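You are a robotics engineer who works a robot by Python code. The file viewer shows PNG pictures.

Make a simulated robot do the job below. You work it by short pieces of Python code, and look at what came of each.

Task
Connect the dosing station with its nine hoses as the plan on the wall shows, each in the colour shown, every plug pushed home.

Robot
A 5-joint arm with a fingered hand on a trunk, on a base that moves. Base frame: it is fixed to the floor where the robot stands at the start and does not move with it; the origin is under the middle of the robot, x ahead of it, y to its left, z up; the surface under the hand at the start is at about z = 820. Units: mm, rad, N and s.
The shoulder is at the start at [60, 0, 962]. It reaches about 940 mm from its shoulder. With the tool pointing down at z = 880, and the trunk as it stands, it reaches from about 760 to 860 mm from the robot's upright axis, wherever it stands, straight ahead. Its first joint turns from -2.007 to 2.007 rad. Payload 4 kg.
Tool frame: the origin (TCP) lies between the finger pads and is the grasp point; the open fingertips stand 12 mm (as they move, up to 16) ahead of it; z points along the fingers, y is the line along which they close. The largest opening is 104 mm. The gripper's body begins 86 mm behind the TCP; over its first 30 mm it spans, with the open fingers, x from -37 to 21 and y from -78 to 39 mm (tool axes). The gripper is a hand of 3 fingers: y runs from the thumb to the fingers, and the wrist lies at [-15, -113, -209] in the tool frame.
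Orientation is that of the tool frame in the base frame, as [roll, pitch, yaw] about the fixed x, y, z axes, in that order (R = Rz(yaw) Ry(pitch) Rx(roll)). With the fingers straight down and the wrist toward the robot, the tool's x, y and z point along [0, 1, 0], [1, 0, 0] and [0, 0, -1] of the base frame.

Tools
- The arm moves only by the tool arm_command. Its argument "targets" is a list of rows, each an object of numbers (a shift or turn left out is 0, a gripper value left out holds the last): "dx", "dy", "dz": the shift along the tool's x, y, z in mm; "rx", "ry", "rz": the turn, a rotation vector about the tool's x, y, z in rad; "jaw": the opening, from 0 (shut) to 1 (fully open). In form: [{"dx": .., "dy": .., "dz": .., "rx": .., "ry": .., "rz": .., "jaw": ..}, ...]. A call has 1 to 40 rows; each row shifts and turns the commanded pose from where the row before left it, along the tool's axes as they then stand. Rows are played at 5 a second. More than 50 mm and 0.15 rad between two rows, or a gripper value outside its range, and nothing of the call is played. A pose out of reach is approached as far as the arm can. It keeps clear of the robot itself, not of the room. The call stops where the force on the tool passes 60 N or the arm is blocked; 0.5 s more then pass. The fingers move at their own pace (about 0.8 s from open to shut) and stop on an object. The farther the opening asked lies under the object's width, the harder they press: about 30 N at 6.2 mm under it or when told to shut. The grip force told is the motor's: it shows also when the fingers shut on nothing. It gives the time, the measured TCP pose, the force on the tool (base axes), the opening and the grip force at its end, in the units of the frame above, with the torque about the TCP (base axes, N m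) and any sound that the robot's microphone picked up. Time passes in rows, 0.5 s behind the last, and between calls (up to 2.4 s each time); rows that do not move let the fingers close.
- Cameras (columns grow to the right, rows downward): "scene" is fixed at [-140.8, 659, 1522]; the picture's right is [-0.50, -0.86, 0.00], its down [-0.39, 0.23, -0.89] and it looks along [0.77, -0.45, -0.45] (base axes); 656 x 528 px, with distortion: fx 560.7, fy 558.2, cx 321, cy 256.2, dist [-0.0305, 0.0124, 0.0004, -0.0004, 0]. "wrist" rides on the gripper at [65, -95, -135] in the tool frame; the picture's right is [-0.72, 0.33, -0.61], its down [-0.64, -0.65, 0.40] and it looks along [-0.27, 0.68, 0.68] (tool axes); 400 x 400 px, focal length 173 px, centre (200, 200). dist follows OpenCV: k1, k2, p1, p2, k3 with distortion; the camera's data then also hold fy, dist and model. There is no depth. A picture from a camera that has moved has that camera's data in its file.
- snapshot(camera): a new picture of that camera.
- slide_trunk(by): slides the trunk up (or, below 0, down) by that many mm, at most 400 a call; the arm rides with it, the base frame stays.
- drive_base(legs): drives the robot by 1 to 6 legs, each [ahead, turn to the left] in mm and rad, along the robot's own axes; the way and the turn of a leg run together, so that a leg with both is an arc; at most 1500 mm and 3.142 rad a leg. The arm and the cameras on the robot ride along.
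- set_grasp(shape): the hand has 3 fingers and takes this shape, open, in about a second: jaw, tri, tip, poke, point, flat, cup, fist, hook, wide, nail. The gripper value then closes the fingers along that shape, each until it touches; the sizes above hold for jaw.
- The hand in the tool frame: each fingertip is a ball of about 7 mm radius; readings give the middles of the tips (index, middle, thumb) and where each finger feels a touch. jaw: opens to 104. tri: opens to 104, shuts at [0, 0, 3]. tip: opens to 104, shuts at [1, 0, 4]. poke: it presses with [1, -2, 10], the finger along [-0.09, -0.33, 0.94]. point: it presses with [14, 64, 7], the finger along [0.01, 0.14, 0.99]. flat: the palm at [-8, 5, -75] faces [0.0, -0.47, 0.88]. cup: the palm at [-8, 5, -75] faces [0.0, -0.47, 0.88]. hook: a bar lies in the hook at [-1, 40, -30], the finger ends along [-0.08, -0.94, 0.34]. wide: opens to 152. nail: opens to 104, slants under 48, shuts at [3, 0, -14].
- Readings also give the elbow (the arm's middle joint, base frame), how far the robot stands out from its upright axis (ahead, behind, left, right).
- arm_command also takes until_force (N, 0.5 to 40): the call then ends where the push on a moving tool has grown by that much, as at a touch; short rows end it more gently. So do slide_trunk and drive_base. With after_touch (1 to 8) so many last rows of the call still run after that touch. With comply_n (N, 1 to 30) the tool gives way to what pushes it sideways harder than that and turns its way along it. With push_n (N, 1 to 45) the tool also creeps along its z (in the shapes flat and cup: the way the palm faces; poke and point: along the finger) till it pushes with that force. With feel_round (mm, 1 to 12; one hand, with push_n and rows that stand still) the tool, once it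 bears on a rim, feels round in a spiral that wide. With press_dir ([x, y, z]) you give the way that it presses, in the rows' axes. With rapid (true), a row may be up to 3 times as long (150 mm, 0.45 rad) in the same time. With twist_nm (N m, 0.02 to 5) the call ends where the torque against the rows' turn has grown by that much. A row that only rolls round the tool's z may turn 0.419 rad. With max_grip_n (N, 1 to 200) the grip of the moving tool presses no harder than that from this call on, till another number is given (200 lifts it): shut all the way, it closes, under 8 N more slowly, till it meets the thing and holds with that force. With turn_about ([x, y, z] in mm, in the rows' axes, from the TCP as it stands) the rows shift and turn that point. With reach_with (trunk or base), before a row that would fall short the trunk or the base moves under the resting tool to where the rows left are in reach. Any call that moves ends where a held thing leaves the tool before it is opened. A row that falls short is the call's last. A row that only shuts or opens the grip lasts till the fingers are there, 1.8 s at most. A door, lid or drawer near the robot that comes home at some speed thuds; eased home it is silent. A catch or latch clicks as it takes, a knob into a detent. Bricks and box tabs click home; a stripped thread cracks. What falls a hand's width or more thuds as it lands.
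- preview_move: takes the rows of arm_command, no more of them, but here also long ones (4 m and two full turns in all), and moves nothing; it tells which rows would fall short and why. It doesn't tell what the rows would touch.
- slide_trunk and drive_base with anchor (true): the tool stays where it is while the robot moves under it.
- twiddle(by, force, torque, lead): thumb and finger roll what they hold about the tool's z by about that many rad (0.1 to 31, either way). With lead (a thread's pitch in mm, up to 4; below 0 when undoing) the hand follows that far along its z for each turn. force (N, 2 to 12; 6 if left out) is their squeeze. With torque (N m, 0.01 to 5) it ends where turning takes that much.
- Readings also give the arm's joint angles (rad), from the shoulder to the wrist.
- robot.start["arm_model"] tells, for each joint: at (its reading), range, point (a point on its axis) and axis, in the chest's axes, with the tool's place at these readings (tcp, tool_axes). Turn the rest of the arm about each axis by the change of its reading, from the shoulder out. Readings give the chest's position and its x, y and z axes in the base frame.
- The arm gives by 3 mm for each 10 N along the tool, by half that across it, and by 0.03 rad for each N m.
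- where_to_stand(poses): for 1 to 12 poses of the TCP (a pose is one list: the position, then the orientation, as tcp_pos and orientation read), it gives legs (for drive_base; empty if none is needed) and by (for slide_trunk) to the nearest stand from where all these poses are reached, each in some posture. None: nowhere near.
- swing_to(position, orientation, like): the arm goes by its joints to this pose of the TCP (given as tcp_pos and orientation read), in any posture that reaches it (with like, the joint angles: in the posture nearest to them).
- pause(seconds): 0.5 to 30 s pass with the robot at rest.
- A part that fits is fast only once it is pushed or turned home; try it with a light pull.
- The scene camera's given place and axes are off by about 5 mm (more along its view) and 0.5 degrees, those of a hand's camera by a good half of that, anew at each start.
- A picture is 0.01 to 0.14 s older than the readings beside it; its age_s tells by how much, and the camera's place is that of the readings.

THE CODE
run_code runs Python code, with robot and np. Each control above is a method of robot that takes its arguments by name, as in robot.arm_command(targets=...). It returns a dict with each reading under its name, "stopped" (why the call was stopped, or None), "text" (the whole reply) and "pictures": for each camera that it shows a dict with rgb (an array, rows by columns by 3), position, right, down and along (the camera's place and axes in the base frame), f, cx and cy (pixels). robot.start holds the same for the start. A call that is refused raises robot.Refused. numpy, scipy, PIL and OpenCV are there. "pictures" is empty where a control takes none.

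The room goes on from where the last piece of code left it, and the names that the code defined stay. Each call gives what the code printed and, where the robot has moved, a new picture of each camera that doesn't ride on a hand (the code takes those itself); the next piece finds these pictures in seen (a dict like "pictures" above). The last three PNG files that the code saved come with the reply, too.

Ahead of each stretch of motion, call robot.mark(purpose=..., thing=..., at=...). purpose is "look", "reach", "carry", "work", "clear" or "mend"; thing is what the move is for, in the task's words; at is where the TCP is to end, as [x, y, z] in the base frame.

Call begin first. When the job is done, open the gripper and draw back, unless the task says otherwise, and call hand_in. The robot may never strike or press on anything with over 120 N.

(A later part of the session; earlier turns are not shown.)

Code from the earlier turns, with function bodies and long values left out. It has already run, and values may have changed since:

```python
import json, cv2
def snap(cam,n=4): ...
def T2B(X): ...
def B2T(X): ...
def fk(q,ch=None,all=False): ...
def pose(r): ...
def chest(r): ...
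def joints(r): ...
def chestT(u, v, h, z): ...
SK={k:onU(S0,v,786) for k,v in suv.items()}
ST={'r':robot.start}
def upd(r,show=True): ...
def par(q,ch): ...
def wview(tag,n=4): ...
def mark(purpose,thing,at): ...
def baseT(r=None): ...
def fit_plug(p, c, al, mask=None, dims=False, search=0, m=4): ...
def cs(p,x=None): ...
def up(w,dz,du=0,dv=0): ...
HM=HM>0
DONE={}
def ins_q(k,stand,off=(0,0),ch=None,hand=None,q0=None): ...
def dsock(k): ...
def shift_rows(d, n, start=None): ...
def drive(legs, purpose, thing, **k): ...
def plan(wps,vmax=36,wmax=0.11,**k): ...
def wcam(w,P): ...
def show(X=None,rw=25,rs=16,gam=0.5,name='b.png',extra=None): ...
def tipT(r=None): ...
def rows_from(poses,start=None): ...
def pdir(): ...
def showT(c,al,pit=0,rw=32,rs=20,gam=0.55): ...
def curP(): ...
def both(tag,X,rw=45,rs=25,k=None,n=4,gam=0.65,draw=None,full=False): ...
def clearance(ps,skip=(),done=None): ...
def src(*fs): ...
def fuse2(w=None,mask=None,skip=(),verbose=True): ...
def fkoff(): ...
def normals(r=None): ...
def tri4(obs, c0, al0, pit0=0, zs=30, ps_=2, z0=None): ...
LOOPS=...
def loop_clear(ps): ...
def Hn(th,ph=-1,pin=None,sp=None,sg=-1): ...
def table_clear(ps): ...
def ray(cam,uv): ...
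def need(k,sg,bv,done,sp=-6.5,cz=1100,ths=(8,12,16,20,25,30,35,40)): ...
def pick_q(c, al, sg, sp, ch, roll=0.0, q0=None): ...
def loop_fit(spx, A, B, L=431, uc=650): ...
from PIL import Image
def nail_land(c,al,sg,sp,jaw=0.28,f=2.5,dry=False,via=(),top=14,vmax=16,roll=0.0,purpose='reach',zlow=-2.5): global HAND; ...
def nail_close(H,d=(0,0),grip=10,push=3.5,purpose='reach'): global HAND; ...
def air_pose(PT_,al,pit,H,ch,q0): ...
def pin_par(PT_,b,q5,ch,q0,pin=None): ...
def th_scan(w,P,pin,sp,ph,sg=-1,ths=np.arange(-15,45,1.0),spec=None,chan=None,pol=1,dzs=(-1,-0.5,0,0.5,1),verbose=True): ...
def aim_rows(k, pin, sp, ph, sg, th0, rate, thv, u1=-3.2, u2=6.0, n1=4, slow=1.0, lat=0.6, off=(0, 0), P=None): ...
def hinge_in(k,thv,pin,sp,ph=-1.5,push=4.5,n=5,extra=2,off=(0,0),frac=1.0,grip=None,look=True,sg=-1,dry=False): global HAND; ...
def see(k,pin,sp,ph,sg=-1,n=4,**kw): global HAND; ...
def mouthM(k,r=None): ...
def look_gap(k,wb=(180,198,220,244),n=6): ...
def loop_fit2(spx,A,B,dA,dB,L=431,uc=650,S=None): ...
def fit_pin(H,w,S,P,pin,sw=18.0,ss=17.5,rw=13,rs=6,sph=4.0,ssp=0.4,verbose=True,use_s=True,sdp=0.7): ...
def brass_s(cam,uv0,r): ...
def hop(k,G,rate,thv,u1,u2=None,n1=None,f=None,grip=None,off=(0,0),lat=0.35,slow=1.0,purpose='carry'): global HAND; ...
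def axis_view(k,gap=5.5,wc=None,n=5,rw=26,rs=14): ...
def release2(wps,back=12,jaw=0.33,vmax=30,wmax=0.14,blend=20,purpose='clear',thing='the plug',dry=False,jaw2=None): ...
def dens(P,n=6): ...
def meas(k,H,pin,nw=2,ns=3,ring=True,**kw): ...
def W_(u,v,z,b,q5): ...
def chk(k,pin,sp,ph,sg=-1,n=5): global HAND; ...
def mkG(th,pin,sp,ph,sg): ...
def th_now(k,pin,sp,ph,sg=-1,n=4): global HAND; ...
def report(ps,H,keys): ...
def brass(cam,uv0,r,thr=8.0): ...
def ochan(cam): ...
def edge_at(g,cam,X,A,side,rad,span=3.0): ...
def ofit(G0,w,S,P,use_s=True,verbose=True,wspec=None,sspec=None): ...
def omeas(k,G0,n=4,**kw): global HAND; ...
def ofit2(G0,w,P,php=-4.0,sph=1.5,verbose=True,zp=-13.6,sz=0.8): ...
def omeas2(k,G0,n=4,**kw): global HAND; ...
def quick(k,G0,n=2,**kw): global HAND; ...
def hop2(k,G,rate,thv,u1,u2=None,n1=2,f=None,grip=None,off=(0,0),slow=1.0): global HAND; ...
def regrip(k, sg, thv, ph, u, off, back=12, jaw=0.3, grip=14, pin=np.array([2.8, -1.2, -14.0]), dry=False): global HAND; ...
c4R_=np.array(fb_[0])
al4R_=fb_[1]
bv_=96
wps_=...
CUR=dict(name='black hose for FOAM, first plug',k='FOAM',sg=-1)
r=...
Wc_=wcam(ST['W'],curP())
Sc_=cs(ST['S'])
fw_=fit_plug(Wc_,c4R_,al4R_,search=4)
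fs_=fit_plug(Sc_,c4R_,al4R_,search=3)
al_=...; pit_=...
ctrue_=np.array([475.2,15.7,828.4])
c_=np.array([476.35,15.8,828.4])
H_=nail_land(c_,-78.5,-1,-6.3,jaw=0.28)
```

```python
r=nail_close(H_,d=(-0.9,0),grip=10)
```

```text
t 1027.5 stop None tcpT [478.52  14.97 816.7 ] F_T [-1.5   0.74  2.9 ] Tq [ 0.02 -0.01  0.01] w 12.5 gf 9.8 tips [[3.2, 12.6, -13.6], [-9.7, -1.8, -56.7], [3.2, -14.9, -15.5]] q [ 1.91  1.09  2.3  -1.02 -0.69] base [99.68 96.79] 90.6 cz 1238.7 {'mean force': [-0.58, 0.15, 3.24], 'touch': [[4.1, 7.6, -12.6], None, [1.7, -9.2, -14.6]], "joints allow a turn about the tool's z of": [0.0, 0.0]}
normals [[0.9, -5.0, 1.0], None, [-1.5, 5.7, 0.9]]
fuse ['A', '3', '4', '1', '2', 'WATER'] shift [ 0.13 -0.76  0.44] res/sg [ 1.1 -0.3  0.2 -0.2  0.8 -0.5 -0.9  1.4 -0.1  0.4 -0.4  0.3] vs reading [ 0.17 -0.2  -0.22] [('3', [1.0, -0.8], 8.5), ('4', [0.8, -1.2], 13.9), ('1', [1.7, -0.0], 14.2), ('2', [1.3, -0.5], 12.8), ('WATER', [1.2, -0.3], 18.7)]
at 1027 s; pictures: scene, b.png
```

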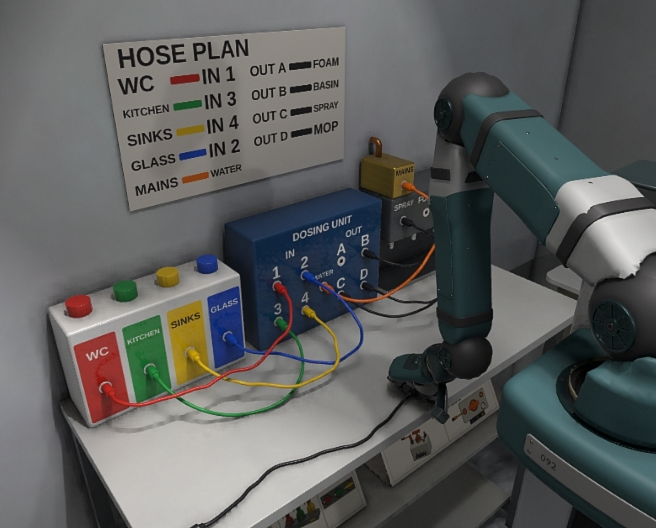

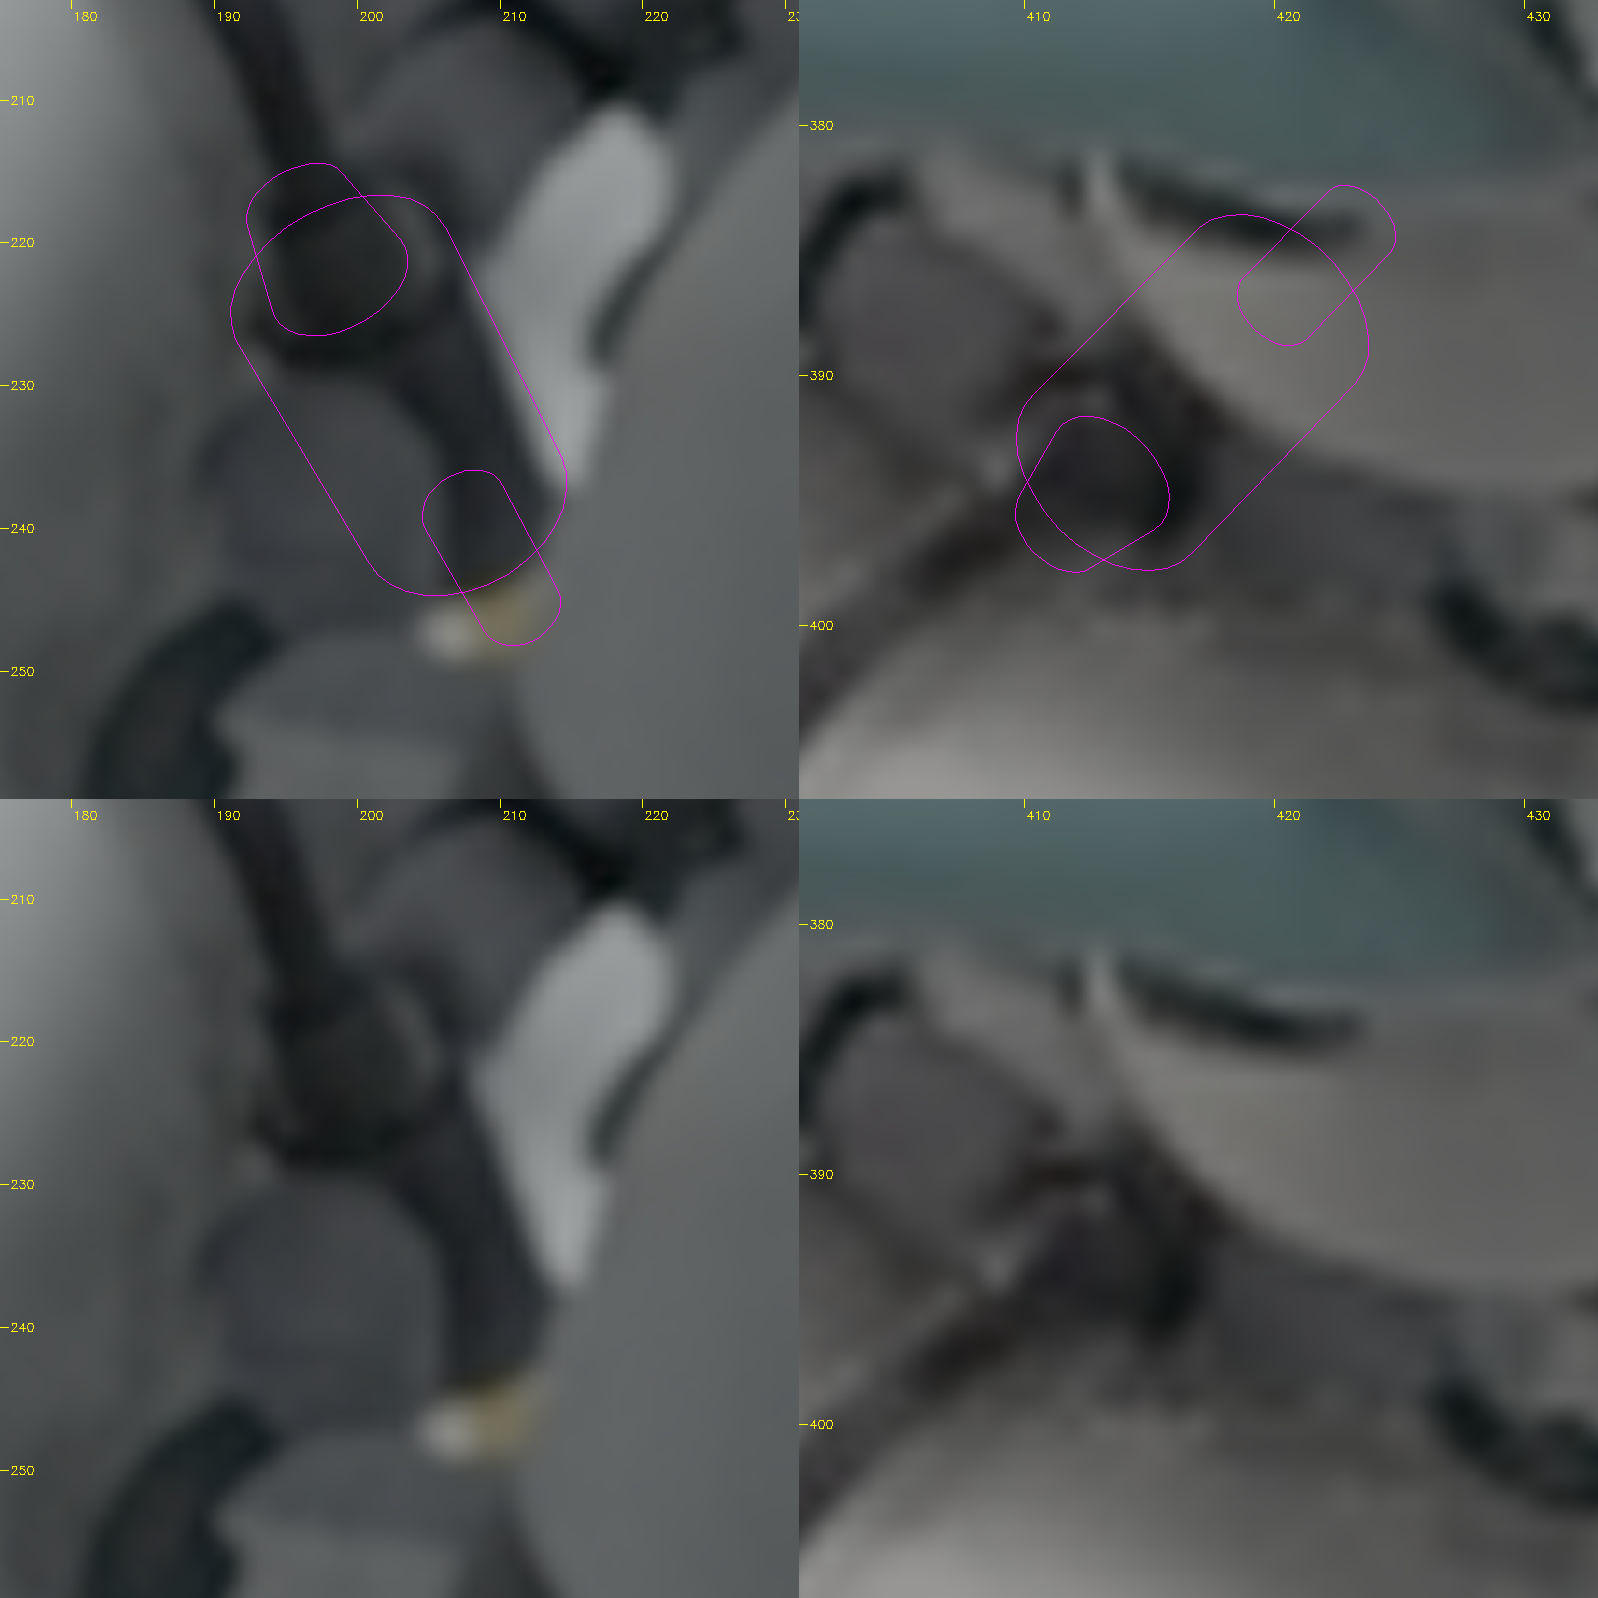

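```python
ch_=chest(ST['r']); g0_=par(joints(ST['r']),ch_); bv_=-350
wps_=[up(g0_,12,2),g0_+np.r_[T2B([28,0,20]),0,0]]
qs,ps=plan(wps_,vmax=14,wmax=0.1,blend=10,ease=2); print(len(ps),qs[-1].round(2),table_clear(ps))
pd_=[fk(qs[-1],chestT(u,v,90.7,1239)) for u,v in zip(np.linspace(99,105,20),np.linspace(96,bv_,20))]; print('drive',loop_clear(pd_),table_clear(pd_),B2T(pd_[-1][0]))
mark('carry',CUR['name']+' to FOAM',ps[-1][0]); rows_=rows_from(ps); rows_[0]['jaw']=0.0
r=upd(robot.arm_command(targets=rows_,max_grip_n=17)); normals()
if r['width']>7:
    r=drive([[bv_-baseT()[1],0]],'carry',CUR['name']+' to FOAM'); normals()
    PINc_=np.array([2.9,-0.9,-13.9]); both('held',pose(r)[0],n=5,full=True); fuse2(mask=HM,skip=tuple(DONE))
    HAND,th_=th_scan(ST['W'],curP(),PINc_,-6.3,-3,sg=-1,ths=np.arange(0,50,1.0)); p,R=curP(); show(p+R@(HAND['c']+4*HAND['a']),rw=28,rs=18,gam=0.5)
```

```text
5 [ 1.89  1.02  2.27 -0.92 -0.69] (3.2, 8, 0)
drive {} (19.9, 8, 0) [ 512.91 -431.92  835.96]
t 1028.9 stop None tcpT [506.53  15.49 834.5 ] F_T [-1.14  0.48  0.2 ] Tq [ 0.03 -0.01  0.  ] w 11.6 gf 7.1 tips [[3.2, 12.6, -13.6], [-9.0, -3.4, -58.8], [2.5, -13.7, -15.1]] q [ 1.89  1.02  2.27 -0.93 -0.69] base [99.68 96.79] 90.6 cz 1238.7 {'touch': [[4.1, 7.6, -14.7], None, [2.4, -9.1, -14.7]], "joints allow a turn about the tool's z of": [0.0, 0.0]}
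normals [[0.9, -5.0, -1.1], None, [-0.1, 4.6, 0.4]]
t 1031.8 stop None tcpT [ 509.34 -429.17  834.5 ] F_T [0.05 0.3  0.2 ] Tq [0.   0.03 0.03] w 11.6 gf 7.3 tips [[3.2, 12.6, -13.6], [-9.0, -3.4, -58.8], [2.5, -13.7, -15.1]] q [ 1.89  1.02  2.27 -0.93 -0.69] base [ 100.62 -342.93] 90.7 cz 1238.8 {'touch': [[4.3, 8.0, -13.6], None, [1.9, -8.7, -13.9]]}
planned [ 103.72 -349.96   90.72 1238.7 ] got [ 103.74 -344.32   90.48 1238.8 ]
normals [[1.1, -4.6, 0.0], None, [-0.6, 5.0, 1.2]]
fuse ['FOAM'] shift [-0.01  0.19  0.01] res/sg [-0.  -0.1] vs reading [ 0.41  0.48 -0.91] []
theta 29.8 dz 0.18 score 17.9
at 1032 s; pictures: scene, a.png, b.png
```

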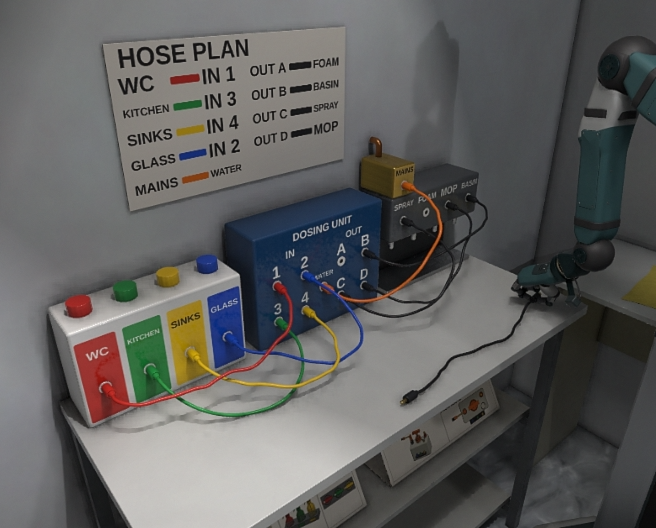

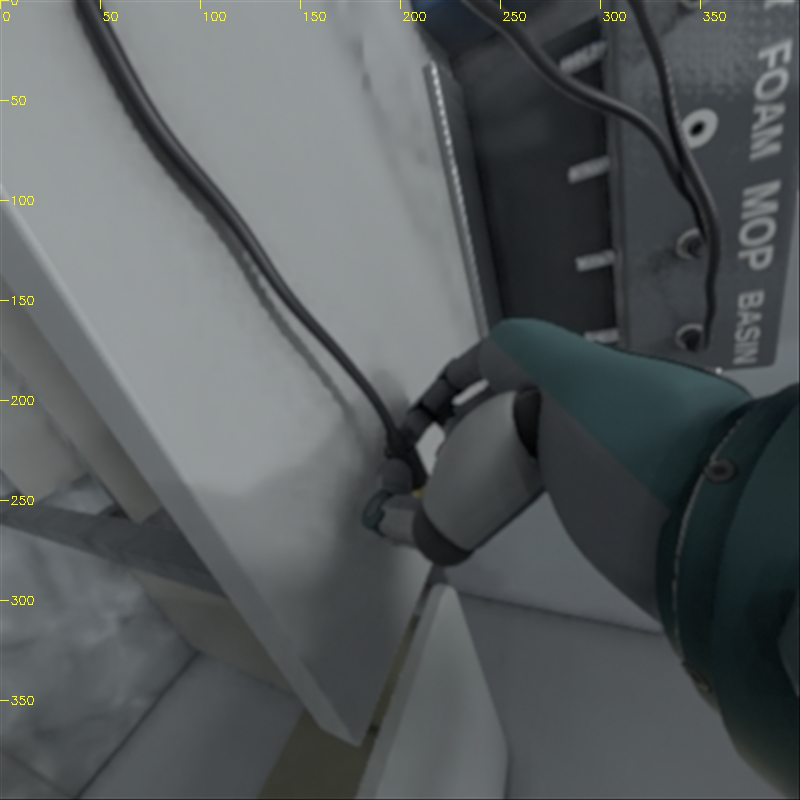

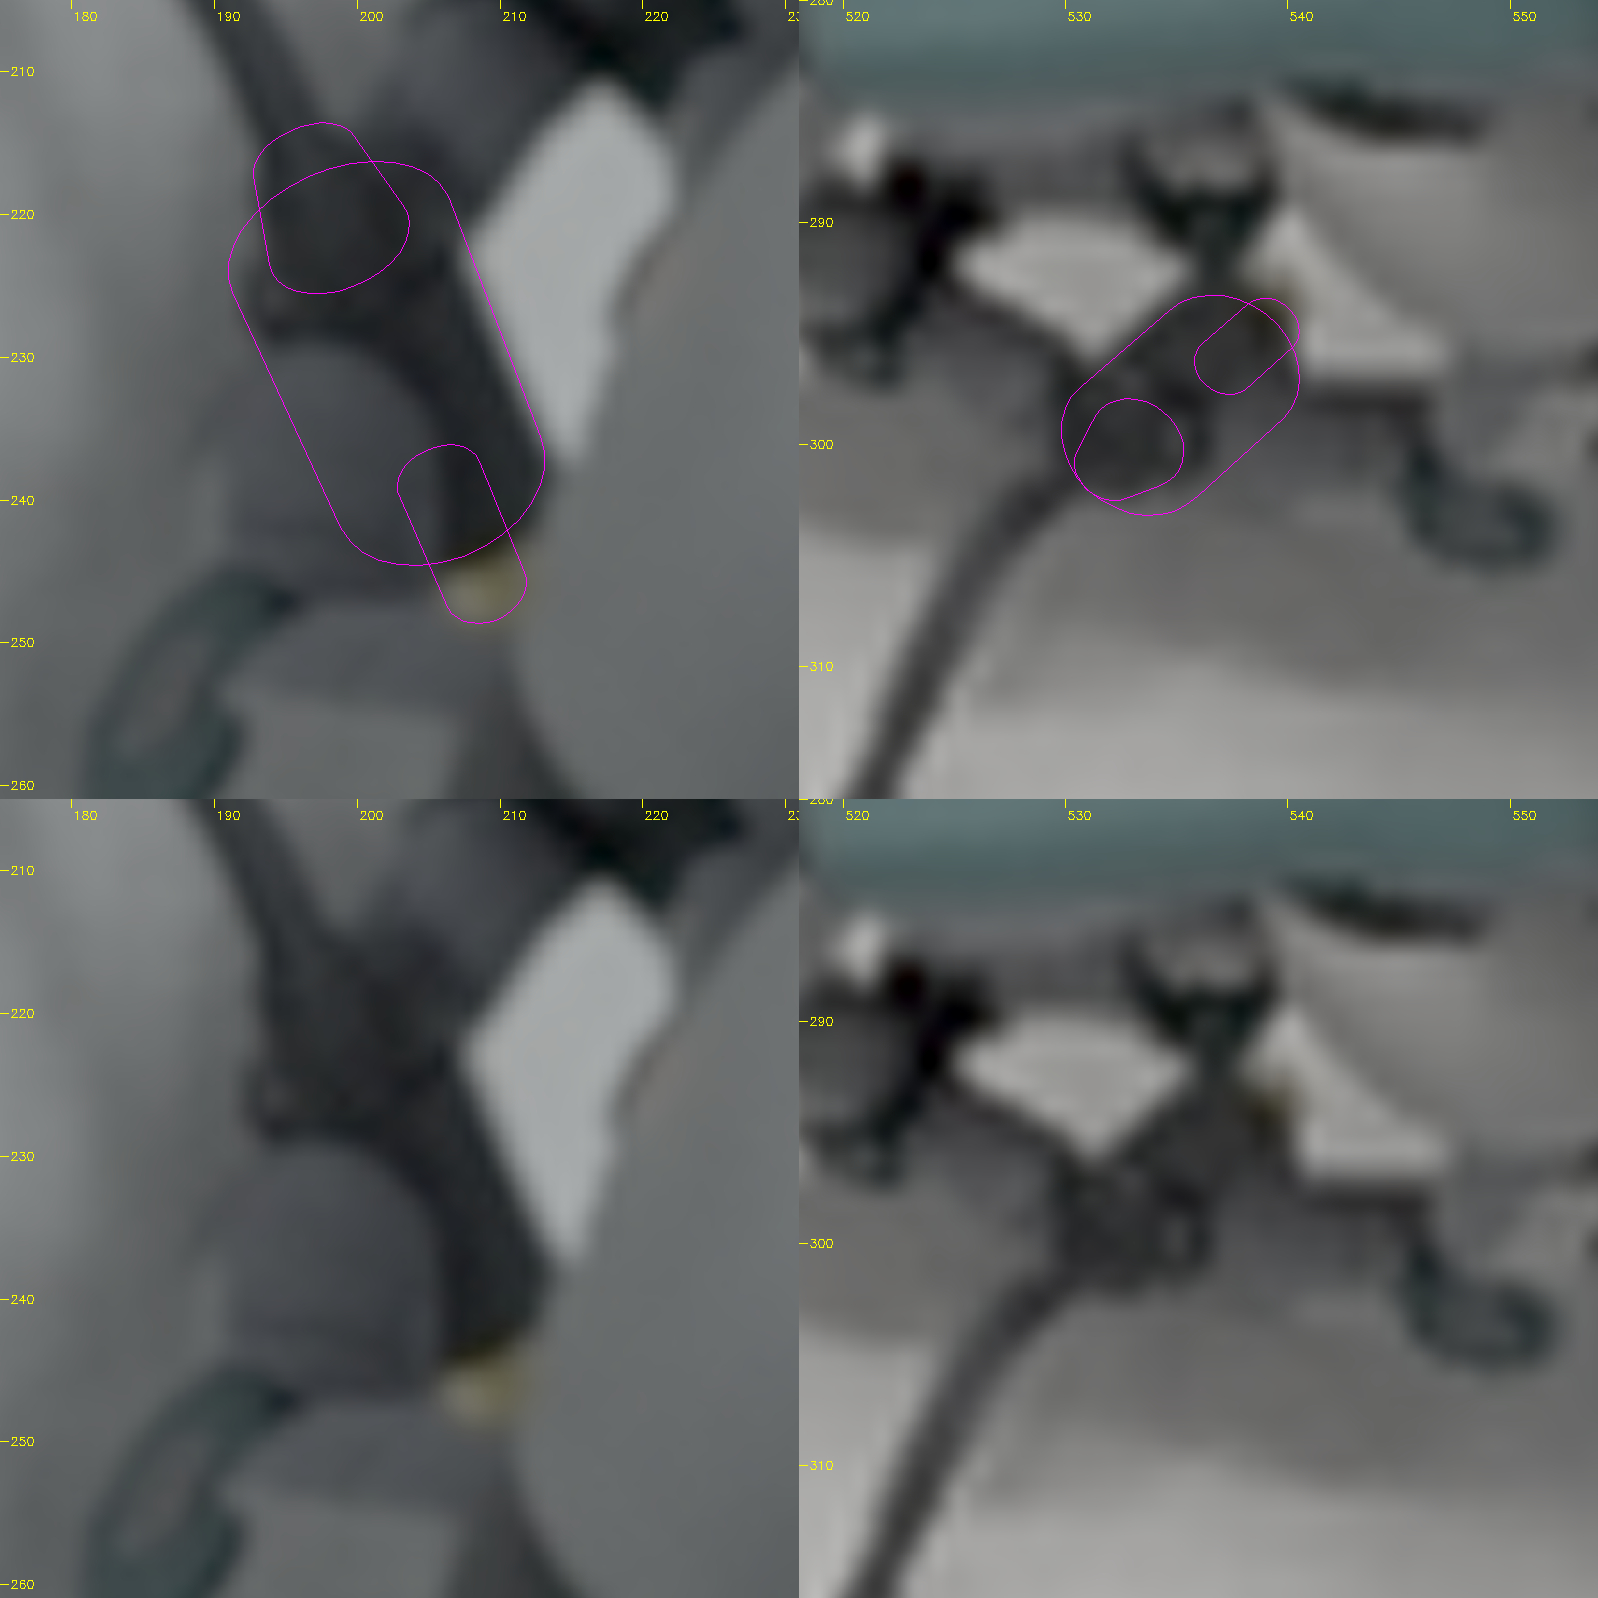

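```python
import time
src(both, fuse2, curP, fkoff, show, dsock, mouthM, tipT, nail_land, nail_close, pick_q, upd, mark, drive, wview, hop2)
print(SK); print(DONE); print({k:np.shape(v) for k,v in LOOPS.items()})
```

```text
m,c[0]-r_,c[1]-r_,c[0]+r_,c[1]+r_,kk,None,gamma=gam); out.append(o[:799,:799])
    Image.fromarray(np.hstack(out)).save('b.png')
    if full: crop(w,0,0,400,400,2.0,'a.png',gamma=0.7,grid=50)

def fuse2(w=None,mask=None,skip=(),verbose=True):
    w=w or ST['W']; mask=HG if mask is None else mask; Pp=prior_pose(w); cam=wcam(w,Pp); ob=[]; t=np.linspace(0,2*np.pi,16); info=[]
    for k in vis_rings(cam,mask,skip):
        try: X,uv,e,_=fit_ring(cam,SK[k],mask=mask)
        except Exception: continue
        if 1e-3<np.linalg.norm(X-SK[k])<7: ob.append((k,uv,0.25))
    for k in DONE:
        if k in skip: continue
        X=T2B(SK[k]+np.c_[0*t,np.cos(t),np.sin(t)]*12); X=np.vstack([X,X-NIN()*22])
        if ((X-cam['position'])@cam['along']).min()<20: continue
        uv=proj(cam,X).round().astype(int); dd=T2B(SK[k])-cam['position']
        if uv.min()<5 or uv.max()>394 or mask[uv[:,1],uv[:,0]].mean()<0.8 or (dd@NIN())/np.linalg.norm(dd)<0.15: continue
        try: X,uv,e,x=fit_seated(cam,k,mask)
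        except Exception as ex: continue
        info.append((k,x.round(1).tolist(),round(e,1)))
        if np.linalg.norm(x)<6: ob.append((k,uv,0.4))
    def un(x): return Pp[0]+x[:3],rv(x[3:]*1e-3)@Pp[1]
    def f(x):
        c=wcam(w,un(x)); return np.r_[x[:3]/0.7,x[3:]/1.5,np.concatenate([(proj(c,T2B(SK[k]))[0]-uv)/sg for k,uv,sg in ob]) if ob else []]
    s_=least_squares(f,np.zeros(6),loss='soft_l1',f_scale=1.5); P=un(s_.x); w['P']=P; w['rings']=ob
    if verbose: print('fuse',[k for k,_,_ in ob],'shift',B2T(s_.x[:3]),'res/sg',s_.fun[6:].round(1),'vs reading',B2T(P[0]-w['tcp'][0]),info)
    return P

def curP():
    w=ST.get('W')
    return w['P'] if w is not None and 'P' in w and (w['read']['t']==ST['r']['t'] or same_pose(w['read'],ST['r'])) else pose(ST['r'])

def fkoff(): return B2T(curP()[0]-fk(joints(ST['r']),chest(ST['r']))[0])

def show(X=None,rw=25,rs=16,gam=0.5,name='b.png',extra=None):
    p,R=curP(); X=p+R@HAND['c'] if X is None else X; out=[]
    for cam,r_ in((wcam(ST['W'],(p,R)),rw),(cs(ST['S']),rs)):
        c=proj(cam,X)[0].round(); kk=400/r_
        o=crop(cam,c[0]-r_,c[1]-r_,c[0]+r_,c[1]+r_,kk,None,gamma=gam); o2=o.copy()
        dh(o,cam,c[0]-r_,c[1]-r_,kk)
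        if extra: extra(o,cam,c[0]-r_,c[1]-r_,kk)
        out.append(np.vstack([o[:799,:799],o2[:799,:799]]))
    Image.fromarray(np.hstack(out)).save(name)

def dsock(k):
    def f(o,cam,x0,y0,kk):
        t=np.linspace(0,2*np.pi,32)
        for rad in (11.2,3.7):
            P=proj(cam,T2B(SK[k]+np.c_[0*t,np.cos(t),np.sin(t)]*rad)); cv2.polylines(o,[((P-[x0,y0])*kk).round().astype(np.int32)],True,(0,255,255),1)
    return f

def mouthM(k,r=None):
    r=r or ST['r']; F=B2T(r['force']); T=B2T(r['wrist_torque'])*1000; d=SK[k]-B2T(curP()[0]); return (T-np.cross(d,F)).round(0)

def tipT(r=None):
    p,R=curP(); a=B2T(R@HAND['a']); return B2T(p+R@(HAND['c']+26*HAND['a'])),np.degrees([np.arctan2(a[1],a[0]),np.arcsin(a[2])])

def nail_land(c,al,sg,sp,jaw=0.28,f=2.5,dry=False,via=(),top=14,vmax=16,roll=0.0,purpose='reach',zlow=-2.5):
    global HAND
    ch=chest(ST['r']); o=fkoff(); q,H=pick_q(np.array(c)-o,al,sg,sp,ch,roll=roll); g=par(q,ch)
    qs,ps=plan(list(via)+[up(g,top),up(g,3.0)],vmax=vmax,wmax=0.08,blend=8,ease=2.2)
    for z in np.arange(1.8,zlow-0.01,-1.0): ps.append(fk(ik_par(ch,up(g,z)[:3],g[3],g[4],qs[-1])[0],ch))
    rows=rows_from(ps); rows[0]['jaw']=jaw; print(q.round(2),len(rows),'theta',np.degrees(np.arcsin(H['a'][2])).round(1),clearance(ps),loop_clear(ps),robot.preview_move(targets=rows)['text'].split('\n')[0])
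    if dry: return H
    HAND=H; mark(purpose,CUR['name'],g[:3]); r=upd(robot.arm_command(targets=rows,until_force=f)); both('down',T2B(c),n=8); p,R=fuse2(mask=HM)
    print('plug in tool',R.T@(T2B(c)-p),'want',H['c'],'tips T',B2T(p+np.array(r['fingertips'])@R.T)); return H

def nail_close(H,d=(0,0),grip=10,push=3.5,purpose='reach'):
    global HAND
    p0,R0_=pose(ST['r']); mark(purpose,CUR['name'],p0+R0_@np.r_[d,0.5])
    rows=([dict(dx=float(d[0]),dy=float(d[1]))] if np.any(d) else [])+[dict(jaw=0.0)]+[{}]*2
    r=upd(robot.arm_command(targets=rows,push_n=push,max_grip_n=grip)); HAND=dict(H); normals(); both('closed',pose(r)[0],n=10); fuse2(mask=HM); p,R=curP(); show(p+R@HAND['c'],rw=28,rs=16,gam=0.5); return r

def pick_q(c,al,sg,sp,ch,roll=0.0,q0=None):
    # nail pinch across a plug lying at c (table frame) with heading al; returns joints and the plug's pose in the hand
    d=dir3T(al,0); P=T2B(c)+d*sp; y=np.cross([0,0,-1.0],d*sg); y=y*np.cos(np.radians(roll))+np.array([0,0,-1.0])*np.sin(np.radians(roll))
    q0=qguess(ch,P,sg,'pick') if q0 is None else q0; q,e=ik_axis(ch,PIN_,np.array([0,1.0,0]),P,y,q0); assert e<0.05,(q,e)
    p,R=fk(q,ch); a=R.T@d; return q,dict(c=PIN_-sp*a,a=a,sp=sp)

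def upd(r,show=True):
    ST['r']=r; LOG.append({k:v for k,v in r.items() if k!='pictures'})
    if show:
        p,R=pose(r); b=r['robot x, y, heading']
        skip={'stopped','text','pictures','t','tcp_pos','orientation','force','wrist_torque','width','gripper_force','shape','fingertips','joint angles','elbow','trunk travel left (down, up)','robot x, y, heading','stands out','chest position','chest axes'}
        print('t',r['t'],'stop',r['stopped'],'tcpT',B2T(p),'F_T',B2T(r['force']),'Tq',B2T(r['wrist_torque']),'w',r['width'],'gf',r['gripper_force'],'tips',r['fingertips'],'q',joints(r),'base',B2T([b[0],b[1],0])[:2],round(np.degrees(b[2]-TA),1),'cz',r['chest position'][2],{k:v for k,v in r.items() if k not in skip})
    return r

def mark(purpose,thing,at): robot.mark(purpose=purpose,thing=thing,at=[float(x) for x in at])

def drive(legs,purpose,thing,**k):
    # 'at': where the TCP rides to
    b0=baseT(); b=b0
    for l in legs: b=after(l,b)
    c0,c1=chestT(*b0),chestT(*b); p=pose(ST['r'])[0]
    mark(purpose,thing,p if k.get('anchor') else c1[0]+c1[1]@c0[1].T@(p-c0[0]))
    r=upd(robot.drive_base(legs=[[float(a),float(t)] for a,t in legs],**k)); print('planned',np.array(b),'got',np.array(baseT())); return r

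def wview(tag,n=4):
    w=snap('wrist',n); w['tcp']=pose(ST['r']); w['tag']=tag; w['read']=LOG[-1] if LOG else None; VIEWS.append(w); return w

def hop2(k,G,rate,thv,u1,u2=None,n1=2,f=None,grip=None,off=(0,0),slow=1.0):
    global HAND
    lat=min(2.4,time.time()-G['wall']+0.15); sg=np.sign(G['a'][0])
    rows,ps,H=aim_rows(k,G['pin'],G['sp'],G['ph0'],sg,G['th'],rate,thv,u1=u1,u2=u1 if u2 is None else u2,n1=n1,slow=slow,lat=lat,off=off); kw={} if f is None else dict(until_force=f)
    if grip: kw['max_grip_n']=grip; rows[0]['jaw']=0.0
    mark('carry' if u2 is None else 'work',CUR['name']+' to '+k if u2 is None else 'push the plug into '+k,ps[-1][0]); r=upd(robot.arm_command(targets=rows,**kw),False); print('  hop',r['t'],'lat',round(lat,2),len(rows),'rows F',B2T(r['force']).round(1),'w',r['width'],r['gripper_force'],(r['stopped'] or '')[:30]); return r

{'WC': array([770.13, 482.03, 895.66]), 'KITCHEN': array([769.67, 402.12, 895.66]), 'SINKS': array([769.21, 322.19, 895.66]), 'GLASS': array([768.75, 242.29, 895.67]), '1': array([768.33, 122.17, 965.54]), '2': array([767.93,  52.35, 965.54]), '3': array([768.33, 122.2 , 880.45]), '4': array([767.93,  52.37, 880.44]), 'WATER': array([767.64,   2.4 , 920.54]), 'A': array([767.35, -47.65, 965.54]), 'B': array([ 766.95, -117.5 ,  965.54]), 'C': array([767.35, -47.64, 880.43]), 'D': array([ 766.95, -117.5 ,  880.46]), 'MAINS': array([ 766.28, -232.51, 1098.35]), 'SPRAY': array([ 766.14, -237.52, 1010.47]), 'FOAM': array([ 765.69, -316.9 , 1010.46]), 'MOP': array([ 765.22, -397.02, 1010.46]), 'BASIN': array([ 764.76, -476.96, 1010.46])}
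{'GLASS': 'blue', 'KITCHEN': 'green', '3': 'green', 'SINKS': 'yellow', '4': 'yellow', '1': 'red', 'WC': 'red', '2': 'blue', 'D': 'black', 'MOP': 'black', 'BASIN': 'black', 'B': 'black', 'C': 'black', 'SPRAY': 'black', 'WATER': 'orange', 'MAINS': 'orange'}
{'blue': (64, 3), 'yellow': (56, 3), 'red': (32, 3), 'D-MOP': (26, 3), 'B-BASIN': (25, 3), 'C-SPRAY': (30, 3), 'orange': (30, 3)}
at 1032 s; pictures: none, as the robot has not moved
```

```python
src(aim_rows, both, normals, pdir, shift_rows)
s=snap('scene',4); Image.fromarray(cv2.resize(s['rgb'].astype(np.uint8),None,fx=2,fy=2,interpolation=cv2.INTER_CUBIC)).save('a.png')
print(ST['r']['text'][:1500])
```

```text
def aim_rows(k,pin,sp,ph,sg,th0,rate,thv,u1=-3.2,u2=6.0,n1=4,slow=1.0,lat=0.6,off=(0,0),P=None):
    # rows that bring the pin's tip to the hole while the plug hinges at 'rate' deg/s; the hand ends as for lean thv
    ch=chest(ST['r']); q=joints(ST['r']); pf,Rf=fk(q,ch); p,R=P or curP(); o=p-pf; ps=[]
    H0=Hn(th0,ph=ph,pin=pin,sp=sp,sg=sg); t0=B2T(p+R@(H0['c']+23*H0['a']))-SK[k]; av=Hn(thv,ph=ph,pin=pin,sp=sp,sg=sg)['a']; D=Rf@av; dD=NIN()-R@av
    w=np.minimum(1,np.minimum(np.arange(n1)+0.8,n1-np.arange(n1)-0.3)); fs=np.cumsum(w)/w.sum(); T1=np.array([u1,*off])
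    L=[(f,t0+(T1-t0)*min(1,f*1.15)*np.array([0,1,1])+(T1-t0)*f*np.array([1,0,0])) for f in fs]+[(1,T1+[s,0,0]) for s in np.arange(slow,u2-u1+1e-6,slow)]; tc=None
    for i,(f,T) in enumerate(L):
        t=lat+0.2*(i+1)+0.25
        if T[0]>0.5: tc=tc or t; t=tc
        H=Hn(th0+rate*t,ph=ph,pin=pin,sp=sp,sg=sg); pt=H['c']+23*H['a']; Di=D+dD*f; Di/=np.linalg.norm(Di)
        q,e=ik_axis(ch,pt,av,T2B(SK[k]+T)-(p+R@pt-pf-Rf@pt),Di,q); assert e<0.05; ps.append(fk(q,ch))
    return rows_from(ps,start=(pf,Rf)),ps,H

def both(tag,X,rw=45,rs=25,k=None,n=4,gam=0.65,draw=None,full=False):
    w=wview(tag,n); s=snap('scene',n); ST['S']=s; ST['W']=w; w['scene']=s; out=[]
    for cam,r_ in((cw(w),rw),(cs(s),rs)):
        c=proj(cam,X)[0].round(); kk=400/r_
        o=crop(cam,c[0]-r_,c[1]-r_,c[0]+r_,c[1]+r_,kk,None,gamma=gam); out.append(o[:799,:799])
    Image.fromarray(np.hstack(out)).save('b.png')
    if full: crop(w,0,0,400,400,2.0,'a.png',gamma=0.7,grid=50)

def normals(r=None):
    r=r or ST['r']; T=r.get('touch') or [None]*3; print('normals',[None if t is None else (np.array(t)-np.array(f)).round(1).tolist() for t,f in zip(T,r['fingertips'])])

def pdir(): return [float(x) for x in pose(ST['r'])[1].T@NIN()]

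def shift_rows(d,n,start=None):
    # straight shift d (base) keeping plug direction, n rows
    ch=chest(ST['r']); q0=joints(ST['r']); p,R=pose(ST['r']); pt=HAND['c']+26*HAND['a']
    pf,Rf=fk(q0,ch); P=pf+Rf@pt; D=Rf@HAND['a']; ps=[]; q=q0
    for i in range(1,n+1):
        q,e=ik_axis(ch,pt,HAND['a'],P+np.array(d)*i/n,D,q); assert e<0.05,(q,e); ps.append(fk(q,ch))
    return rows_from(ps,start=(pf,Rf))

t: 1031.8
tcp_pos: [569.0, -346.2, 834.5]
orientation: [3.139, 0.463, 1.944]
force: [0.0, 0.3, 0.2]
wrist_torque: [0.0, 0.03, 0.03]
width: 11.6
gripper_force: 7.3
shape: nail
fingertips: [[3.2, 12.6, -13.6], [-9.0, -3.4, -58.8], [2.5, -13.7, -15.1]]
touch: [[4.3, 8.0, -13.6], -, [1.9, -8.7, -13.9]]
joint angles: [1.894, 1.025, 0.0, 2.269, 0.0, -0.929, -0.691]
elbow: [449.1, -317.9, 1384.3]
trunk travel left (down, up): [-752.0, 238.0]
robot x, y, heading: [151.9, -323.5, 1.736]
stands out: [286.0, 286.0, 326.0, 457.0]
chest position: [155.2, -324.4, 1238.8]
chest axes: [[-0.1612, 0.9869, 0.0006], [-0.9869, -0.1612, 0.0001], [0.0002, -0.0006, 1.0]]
at 1032 s; pictures: a.png
```

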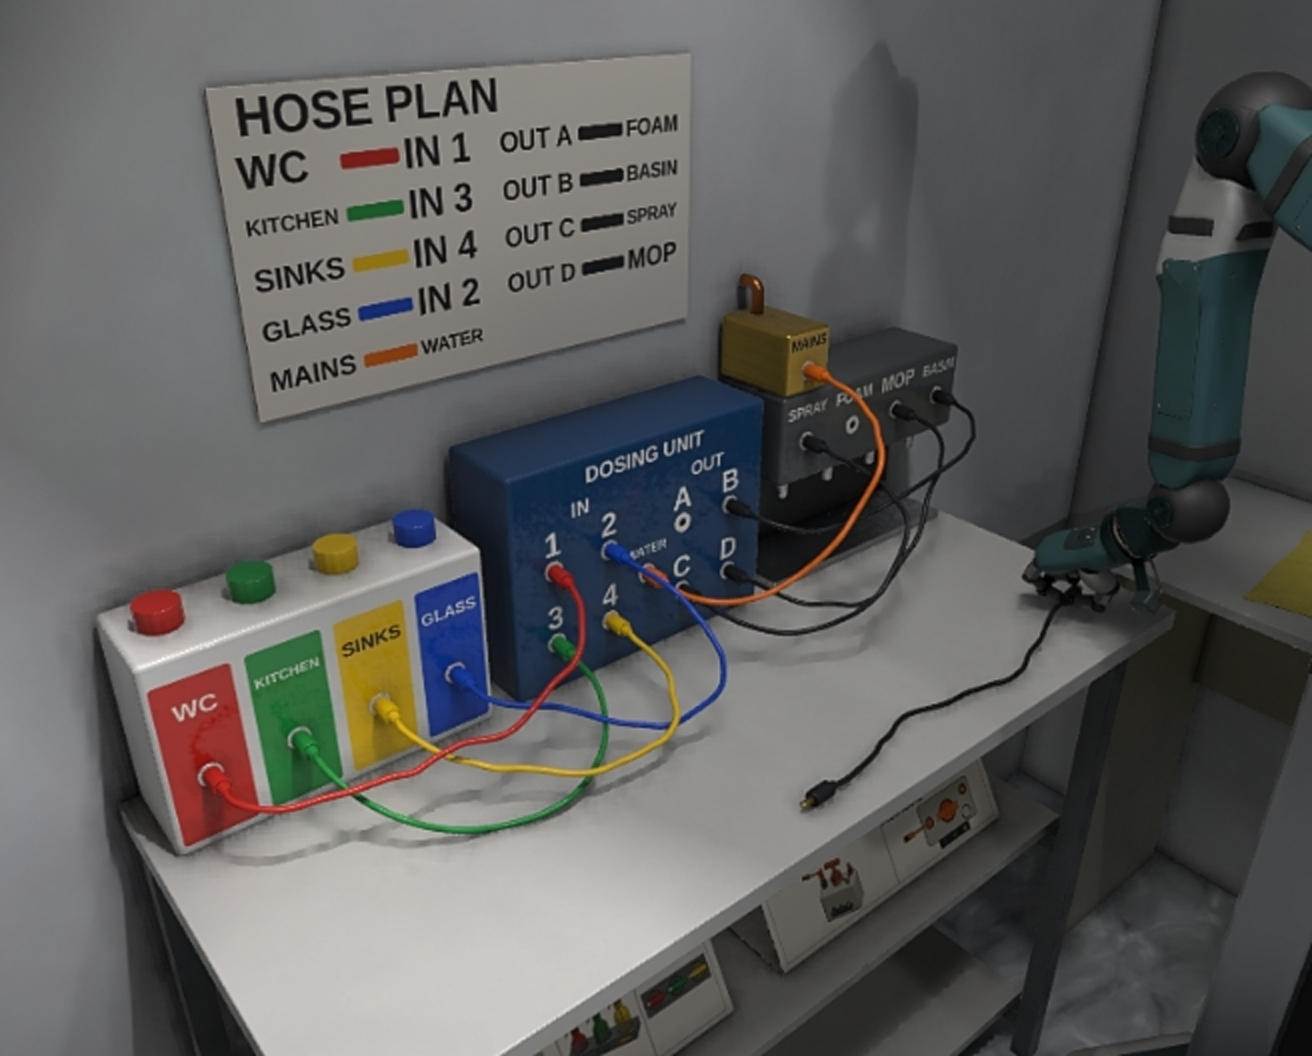

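```python
ch=chest(ST['r']); q0=joints(ST['r']); print(B2T(par(q0,ch)[:3]),par(q0,ch)[3:],fkoff(),PINc_)
for th in (15,20,25,30,35):
    H=Hn(th,ph=-3,pin=PINc_,sp=-6.5,sg=-1)
    qa=ins_q('FOAM',18,off=-fkoff()[1:],hand=H); qb=ins_q('FOAM',-14.5,hand=H); qc=ins_q('FOAM',-3,hand=H)
    print(th,qa.round(2),B2T(par(qa,ch)[:3]).round(0),par(qa,ch)[3:].round(2),clearance([fk(qc,ch)]),clearance([fk(qb,ch)]),loop_clear([fk(qa,ch),fk(qb,ch)]))
for k in ('C-SPRAY','B-BASIN','orange','D-MOP'): print(k,LOOPS[k][::2].round(0).astype(int).tolist())
```

```text
[ 509.94 -427.96  833.11] [ 2.37 -0.69] [-0.19 -0.73  0.48] [  2.9  -0.9 -13.9]
15 [ 1.58  0.88  1.37  0.72 -1.77] [ 721. -323.  999.] [ 2.97 -1.77] {'disp': (11.8, 3), 'mains': (17.4, 77), 'plug SPRAY': (12.7, 7), 'plug MAINS': (14.2, 12)} {'disp': (0.3, 3), 'mains': (6.5, 12), 'plug SPRAY': (12.3, 7), 'plug MAINS': (10.6, 12)} {'C-SPRAY': (15.5, 4, 0), 'orange': (13.5, 12, 0)}
20 [ 1.58  0.84  1.45  0.6  -1.82] [ 723. -323. 1000.] [ 2.9  -1.82] {'disp': (14.2, 3), 'plug SPRAY': (13.5, 7), 'plug MAINS': (15.6, 12)} {'disp': (2.7, 3), 'mains': (13.9, 12), 'plug SPRAY': (11.4, 7), 'plug MAINS': (13.1, 12)} {'C-SPRAY': (16.4, 4, 0), 'orange': (13.5, 12, 0)}
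25 [ 1.58  0.81  1.53  0.49 -1.88] [ 724. -322. 1000.] [ 2.83 -1.88] {'disp': (16.6, 3), 'plug SPRAY': (14.7, 5), 'plug MAINS': (16.6, 12)} {'disp': (5.1, 3), 'mains': (21.2, 12), 'plug SPRAY': (10.5, 7), 'plug MAINS': (16.6, 12)} {'C-SPRAY': (15.7, 7, 1), 'orange': (14.3, 12, 0)}
30 [ 1.58  0.78  1.6   0.38 -1.94] [ 725. -322. 1001.] [ 2.77 -1.94] {'disp': (18.7, 1), 'plug SPRAY': (13.6, 7), 'plug MAINS': (18.2, 12)} {'disp': (7.2, 1), 'plug SPRAY': (10.5, 7), 'plug MAINS': (18.2, 12)} {'C-SPRAY': (14.3, 7, 1), 'orange': (14.6, 12, 0)}
35 [ 1.58  0.76  1.67  0.27 -2.  ] [ 725. -322. 1002.] [ 2.7 -2. ] {'disp': (20.6, 9), 'plug SPRAY': (11.7, 7), 'plug MAINS': (21.4, 12)} {'disp': (9.1, 9), 'plug SPRAY': (11.4, 7), 'plug MAINS': (20.3, 12)} {'B-BASIN': (27.1, 4, 0), 'C-SPRAY': (13.5, 7, 1), 'orange': (16.6, 12, 0)}
C-SPRAY [[737, -48, 880], [707, -52, 875], [681, -63, 869], [657, -78, 865], [637, -98, 868], [621, -120, 874], [607, -143, 884], [599, -166, 898], [597, -188, 916], [598, -210, 936], [607, -229, 957], [628, -240, 976], [655, -242, 990], [685, -240, 1000], [716, -237, 1007]]
B-BASIN [[735, -118, 966], [715, -121, 963], [698, -130, 960], [685, -145, 957], [678, -175, 956], [673, -213, 957], [670, -260, 962], [669, -307, 971], [670, -353, 981], [675, -400, 992], [692, -440, 1002], [712, -466, 1008], [735, -477, 1010]]
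orange [[738, 2, 921], [704, -6, 916], [680, -22, 915], [661, -42, 919], [647, -63, 926], [636, -86, 937], [628, -109, 951], [625, -131, 968], [625, -152, 987], [625, -173, 1006], [628, -194, 1025], [638, -212, 1047], [657, -225, 1067], [684, -231, 1084], [715, -232, 1095]]
D-MOP [[737, -118, 880], [701, -132, 871], [678, -150, 862], [657, -173, 856], [639, -200, 855], [632, -229, 866], [633, -257, 885], [636, -283, 905], [642, -309, 926], [651, -333, 949], [661, -358, 972], [678, -383, 994], [712, -396, 1010]]
at 1032 s; pictures: none, as the robot has not moved
```

```python
H=Hn(25,ph=-3,pin=PINc_,sp=-6.5,sg=-1)
qa=ins_q('FOAM',14,off=-fkoff()[1:]+[0,-1],hand=H); g=par(qa,ch); s0=par(q0,ch)
wps=[up(s0,22),W_(555,-378,950,2.6,-1.35),W_(625,-328,1012,2.8,-1.82),up(g,2,-30,0),g]
qs,ps=plan(wps,vmax=38,wmax=0.12,blend=45,ease=2.5)
print(len(ps),clearance(ps),loop_clear(ps))
try: print(table_clear(ps))
except Exception as e: print(e)
for q,(p,R) in zip(qs,ps):
    a=B2T(R@H['a']); print(B2T(p).round(0),q.round(2),np.degrees([np.arctan2(a[1],a[0]),np.arcsin(a[2])]).round(0), B2T(R[:,1]).round(2))
rows=rows_from(ps); print(robot.preview_move(targets=rows)['text'][:200])
```

```text
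17 {'plug SPRAY': (13.5, 7), 'plug MAINS': (18.5, 12)} {'B-BASIN': (25.9, 2, 14), 'C-SPRAY': (15.7, 4, 14), 'orange': (12.1, 14, 14)}
(25.3, 8, 0)
[ 510. -428.  841.] [ 1.89  1.    2.28 -0.92 -0.69] [-80.   1.] [0.98 0.22 0.  ]
[ 513. -424.  859.] [ 1.88  0.93  2.31 -0.86 -0.74] [-78.   3.] [ 0.96  0.27 -0.03]
[ 520. -417.  875.] [ 1.85  0.86  2.31 -0.76 -0.84] [-72.   5.] [ 0.93  0.36 -0.1 ]
[ 527. -409.  890.] [ 1.82  0.81  2.31 -0.67 -0.93] [-65.   7.] [ 0.88  0.44 -0.16]
[ 533. -402.  904.] [ 1.8   0.76  2.3  -0.57 -1.03] [-59.   8.] [ 0.82  0.52 -0.23]
[ 540. -395.  918.] [ 1.77  0.71  2.29 -0.48 -1.13] [-52.   9.] [ 0.75  0.59 -0.29]
[ 548. -387.  932.] [ 1.74  0.67  2.27 -0.38 -1.23] [-46.   9.] [ 0.67  0.65 -0.35]
[ 557. -379.  946.] [ 1.72  0.63  2.25 -0.28 -1.32] [-39.   9.] [ 0.58  0.7  -0.41]
[ 567. -370.  959.] [ 1.69  0.6   2.21 -0.18 -1.42] [-32.   9.] [ 0.49  0.74 -0.47]
[ 580. -360.  972.] [ 1.67  0.58  2.16 -0.07 -1.52] [-25.   7.] [ 0.38  0.77 -0.52]
[ 594. -350.  984.] [ 1.64  0.57  2.1   0.04 -1.61] [-19.   6.] [ 0.27  0.78 -0.56]
[ 610. -340.  996.] [ 1.62  0.57  2.03  0.15 -1.71] [-12.   4.] [ 0.16  0.79 -0.6 ]
[ 634. -330. 1006.] [ 1.59  0.6   1.93  0.26 -1.8 ] [-6.  2.] [ 0.05  0.78 -0.63]
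[ 666. -325. 1006.] [ 1.58  0.67  1.79  0.36 -1.85] [-2.  1.] [-0.02  0.77 -0.64]
[ 698. -323. 1002.] [ 1.58  0.75  1.65  0.43 -1.88] [-1.  0.] [-0.04  0.76 -0.65]
[ 719. -322. 1000.] [ 1.58  0.8   1.55  0.48 -1.88] [-0.  0.] [-0.05  0.76 -0.65]
[ 728. -322.  999.] [ 1.58  0.82  1.51  0.5  -1.88] [-0. -0.] [-0.05  0.76 -0.65]
every row is in reach
fingertips at the last pose, as now bent (base frame): [[757.0, -192.0, 1001.0], [747.0, -175.0, 1046.0], [761.0, -211.0, 1018.0]]
at 1032 s; pictures: scene
```

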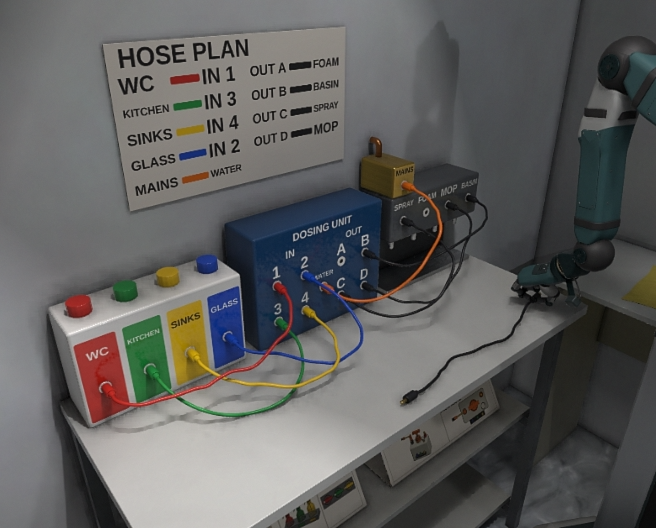

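```python
rows=rows_from(ps); rows[0]['jaw']=0.0
mark('carry','black hose to FOAM',ps[-1][0]); r=upd(robot.arm_command(targets=rows,max_grip_n=26,until_force=None) if False else robot.arm_command(targets=rows,max_grip_n=26)); normals()
th=chk('FOAM',PINc_,-6.5,-3)
```

```text
t 1035.9 stop None tcpT [ 728.09 -322.79  997.6 ] F_T [ 0.1  -0.02  0.1 ] Tq [-0.02 -0.03  0.01] w 11.4 gf 11.7 tips [[4.1, 12.0, -13.6], [-8.9, -1.3, -58.7], [2.5, -13.7, -15.1]] q [ 1.58  0.83  1.51  0.5  -1.88] base [ 100.64 -342.83] 90.7 cz 1238.9 {'touch': [[3.8, 7.5, -14.7], None, [2.7, -9.4, -15.7]], "joints allow a turn about the tool's z of": [0.0, 0.0]}
normals [[-0.3, -4.5, -1.1], None, [0.2, 4.3, -0.6]]
fuse ['A'] shift [ 0.27 -0.05  0.14] res/sg [0.1 0.2] vs reading [0.2  0.12 0.14] []
normals [[-0.3, -4.5, -1.1], None, [0.2, 4.3, -0.6]]
M [-25. -24.  11.] {'plug SPRAY': (12.3, 7), 'plug MAINS': (19.2, 12)}
theta 24.6 dz 0.48 score 12.6
tip [-16.07   0.18  -3.37] [-0.41  0.29] pinch [-45.76   0.66  -3.18]
at 1037 s; pictures: scene, b.png
```

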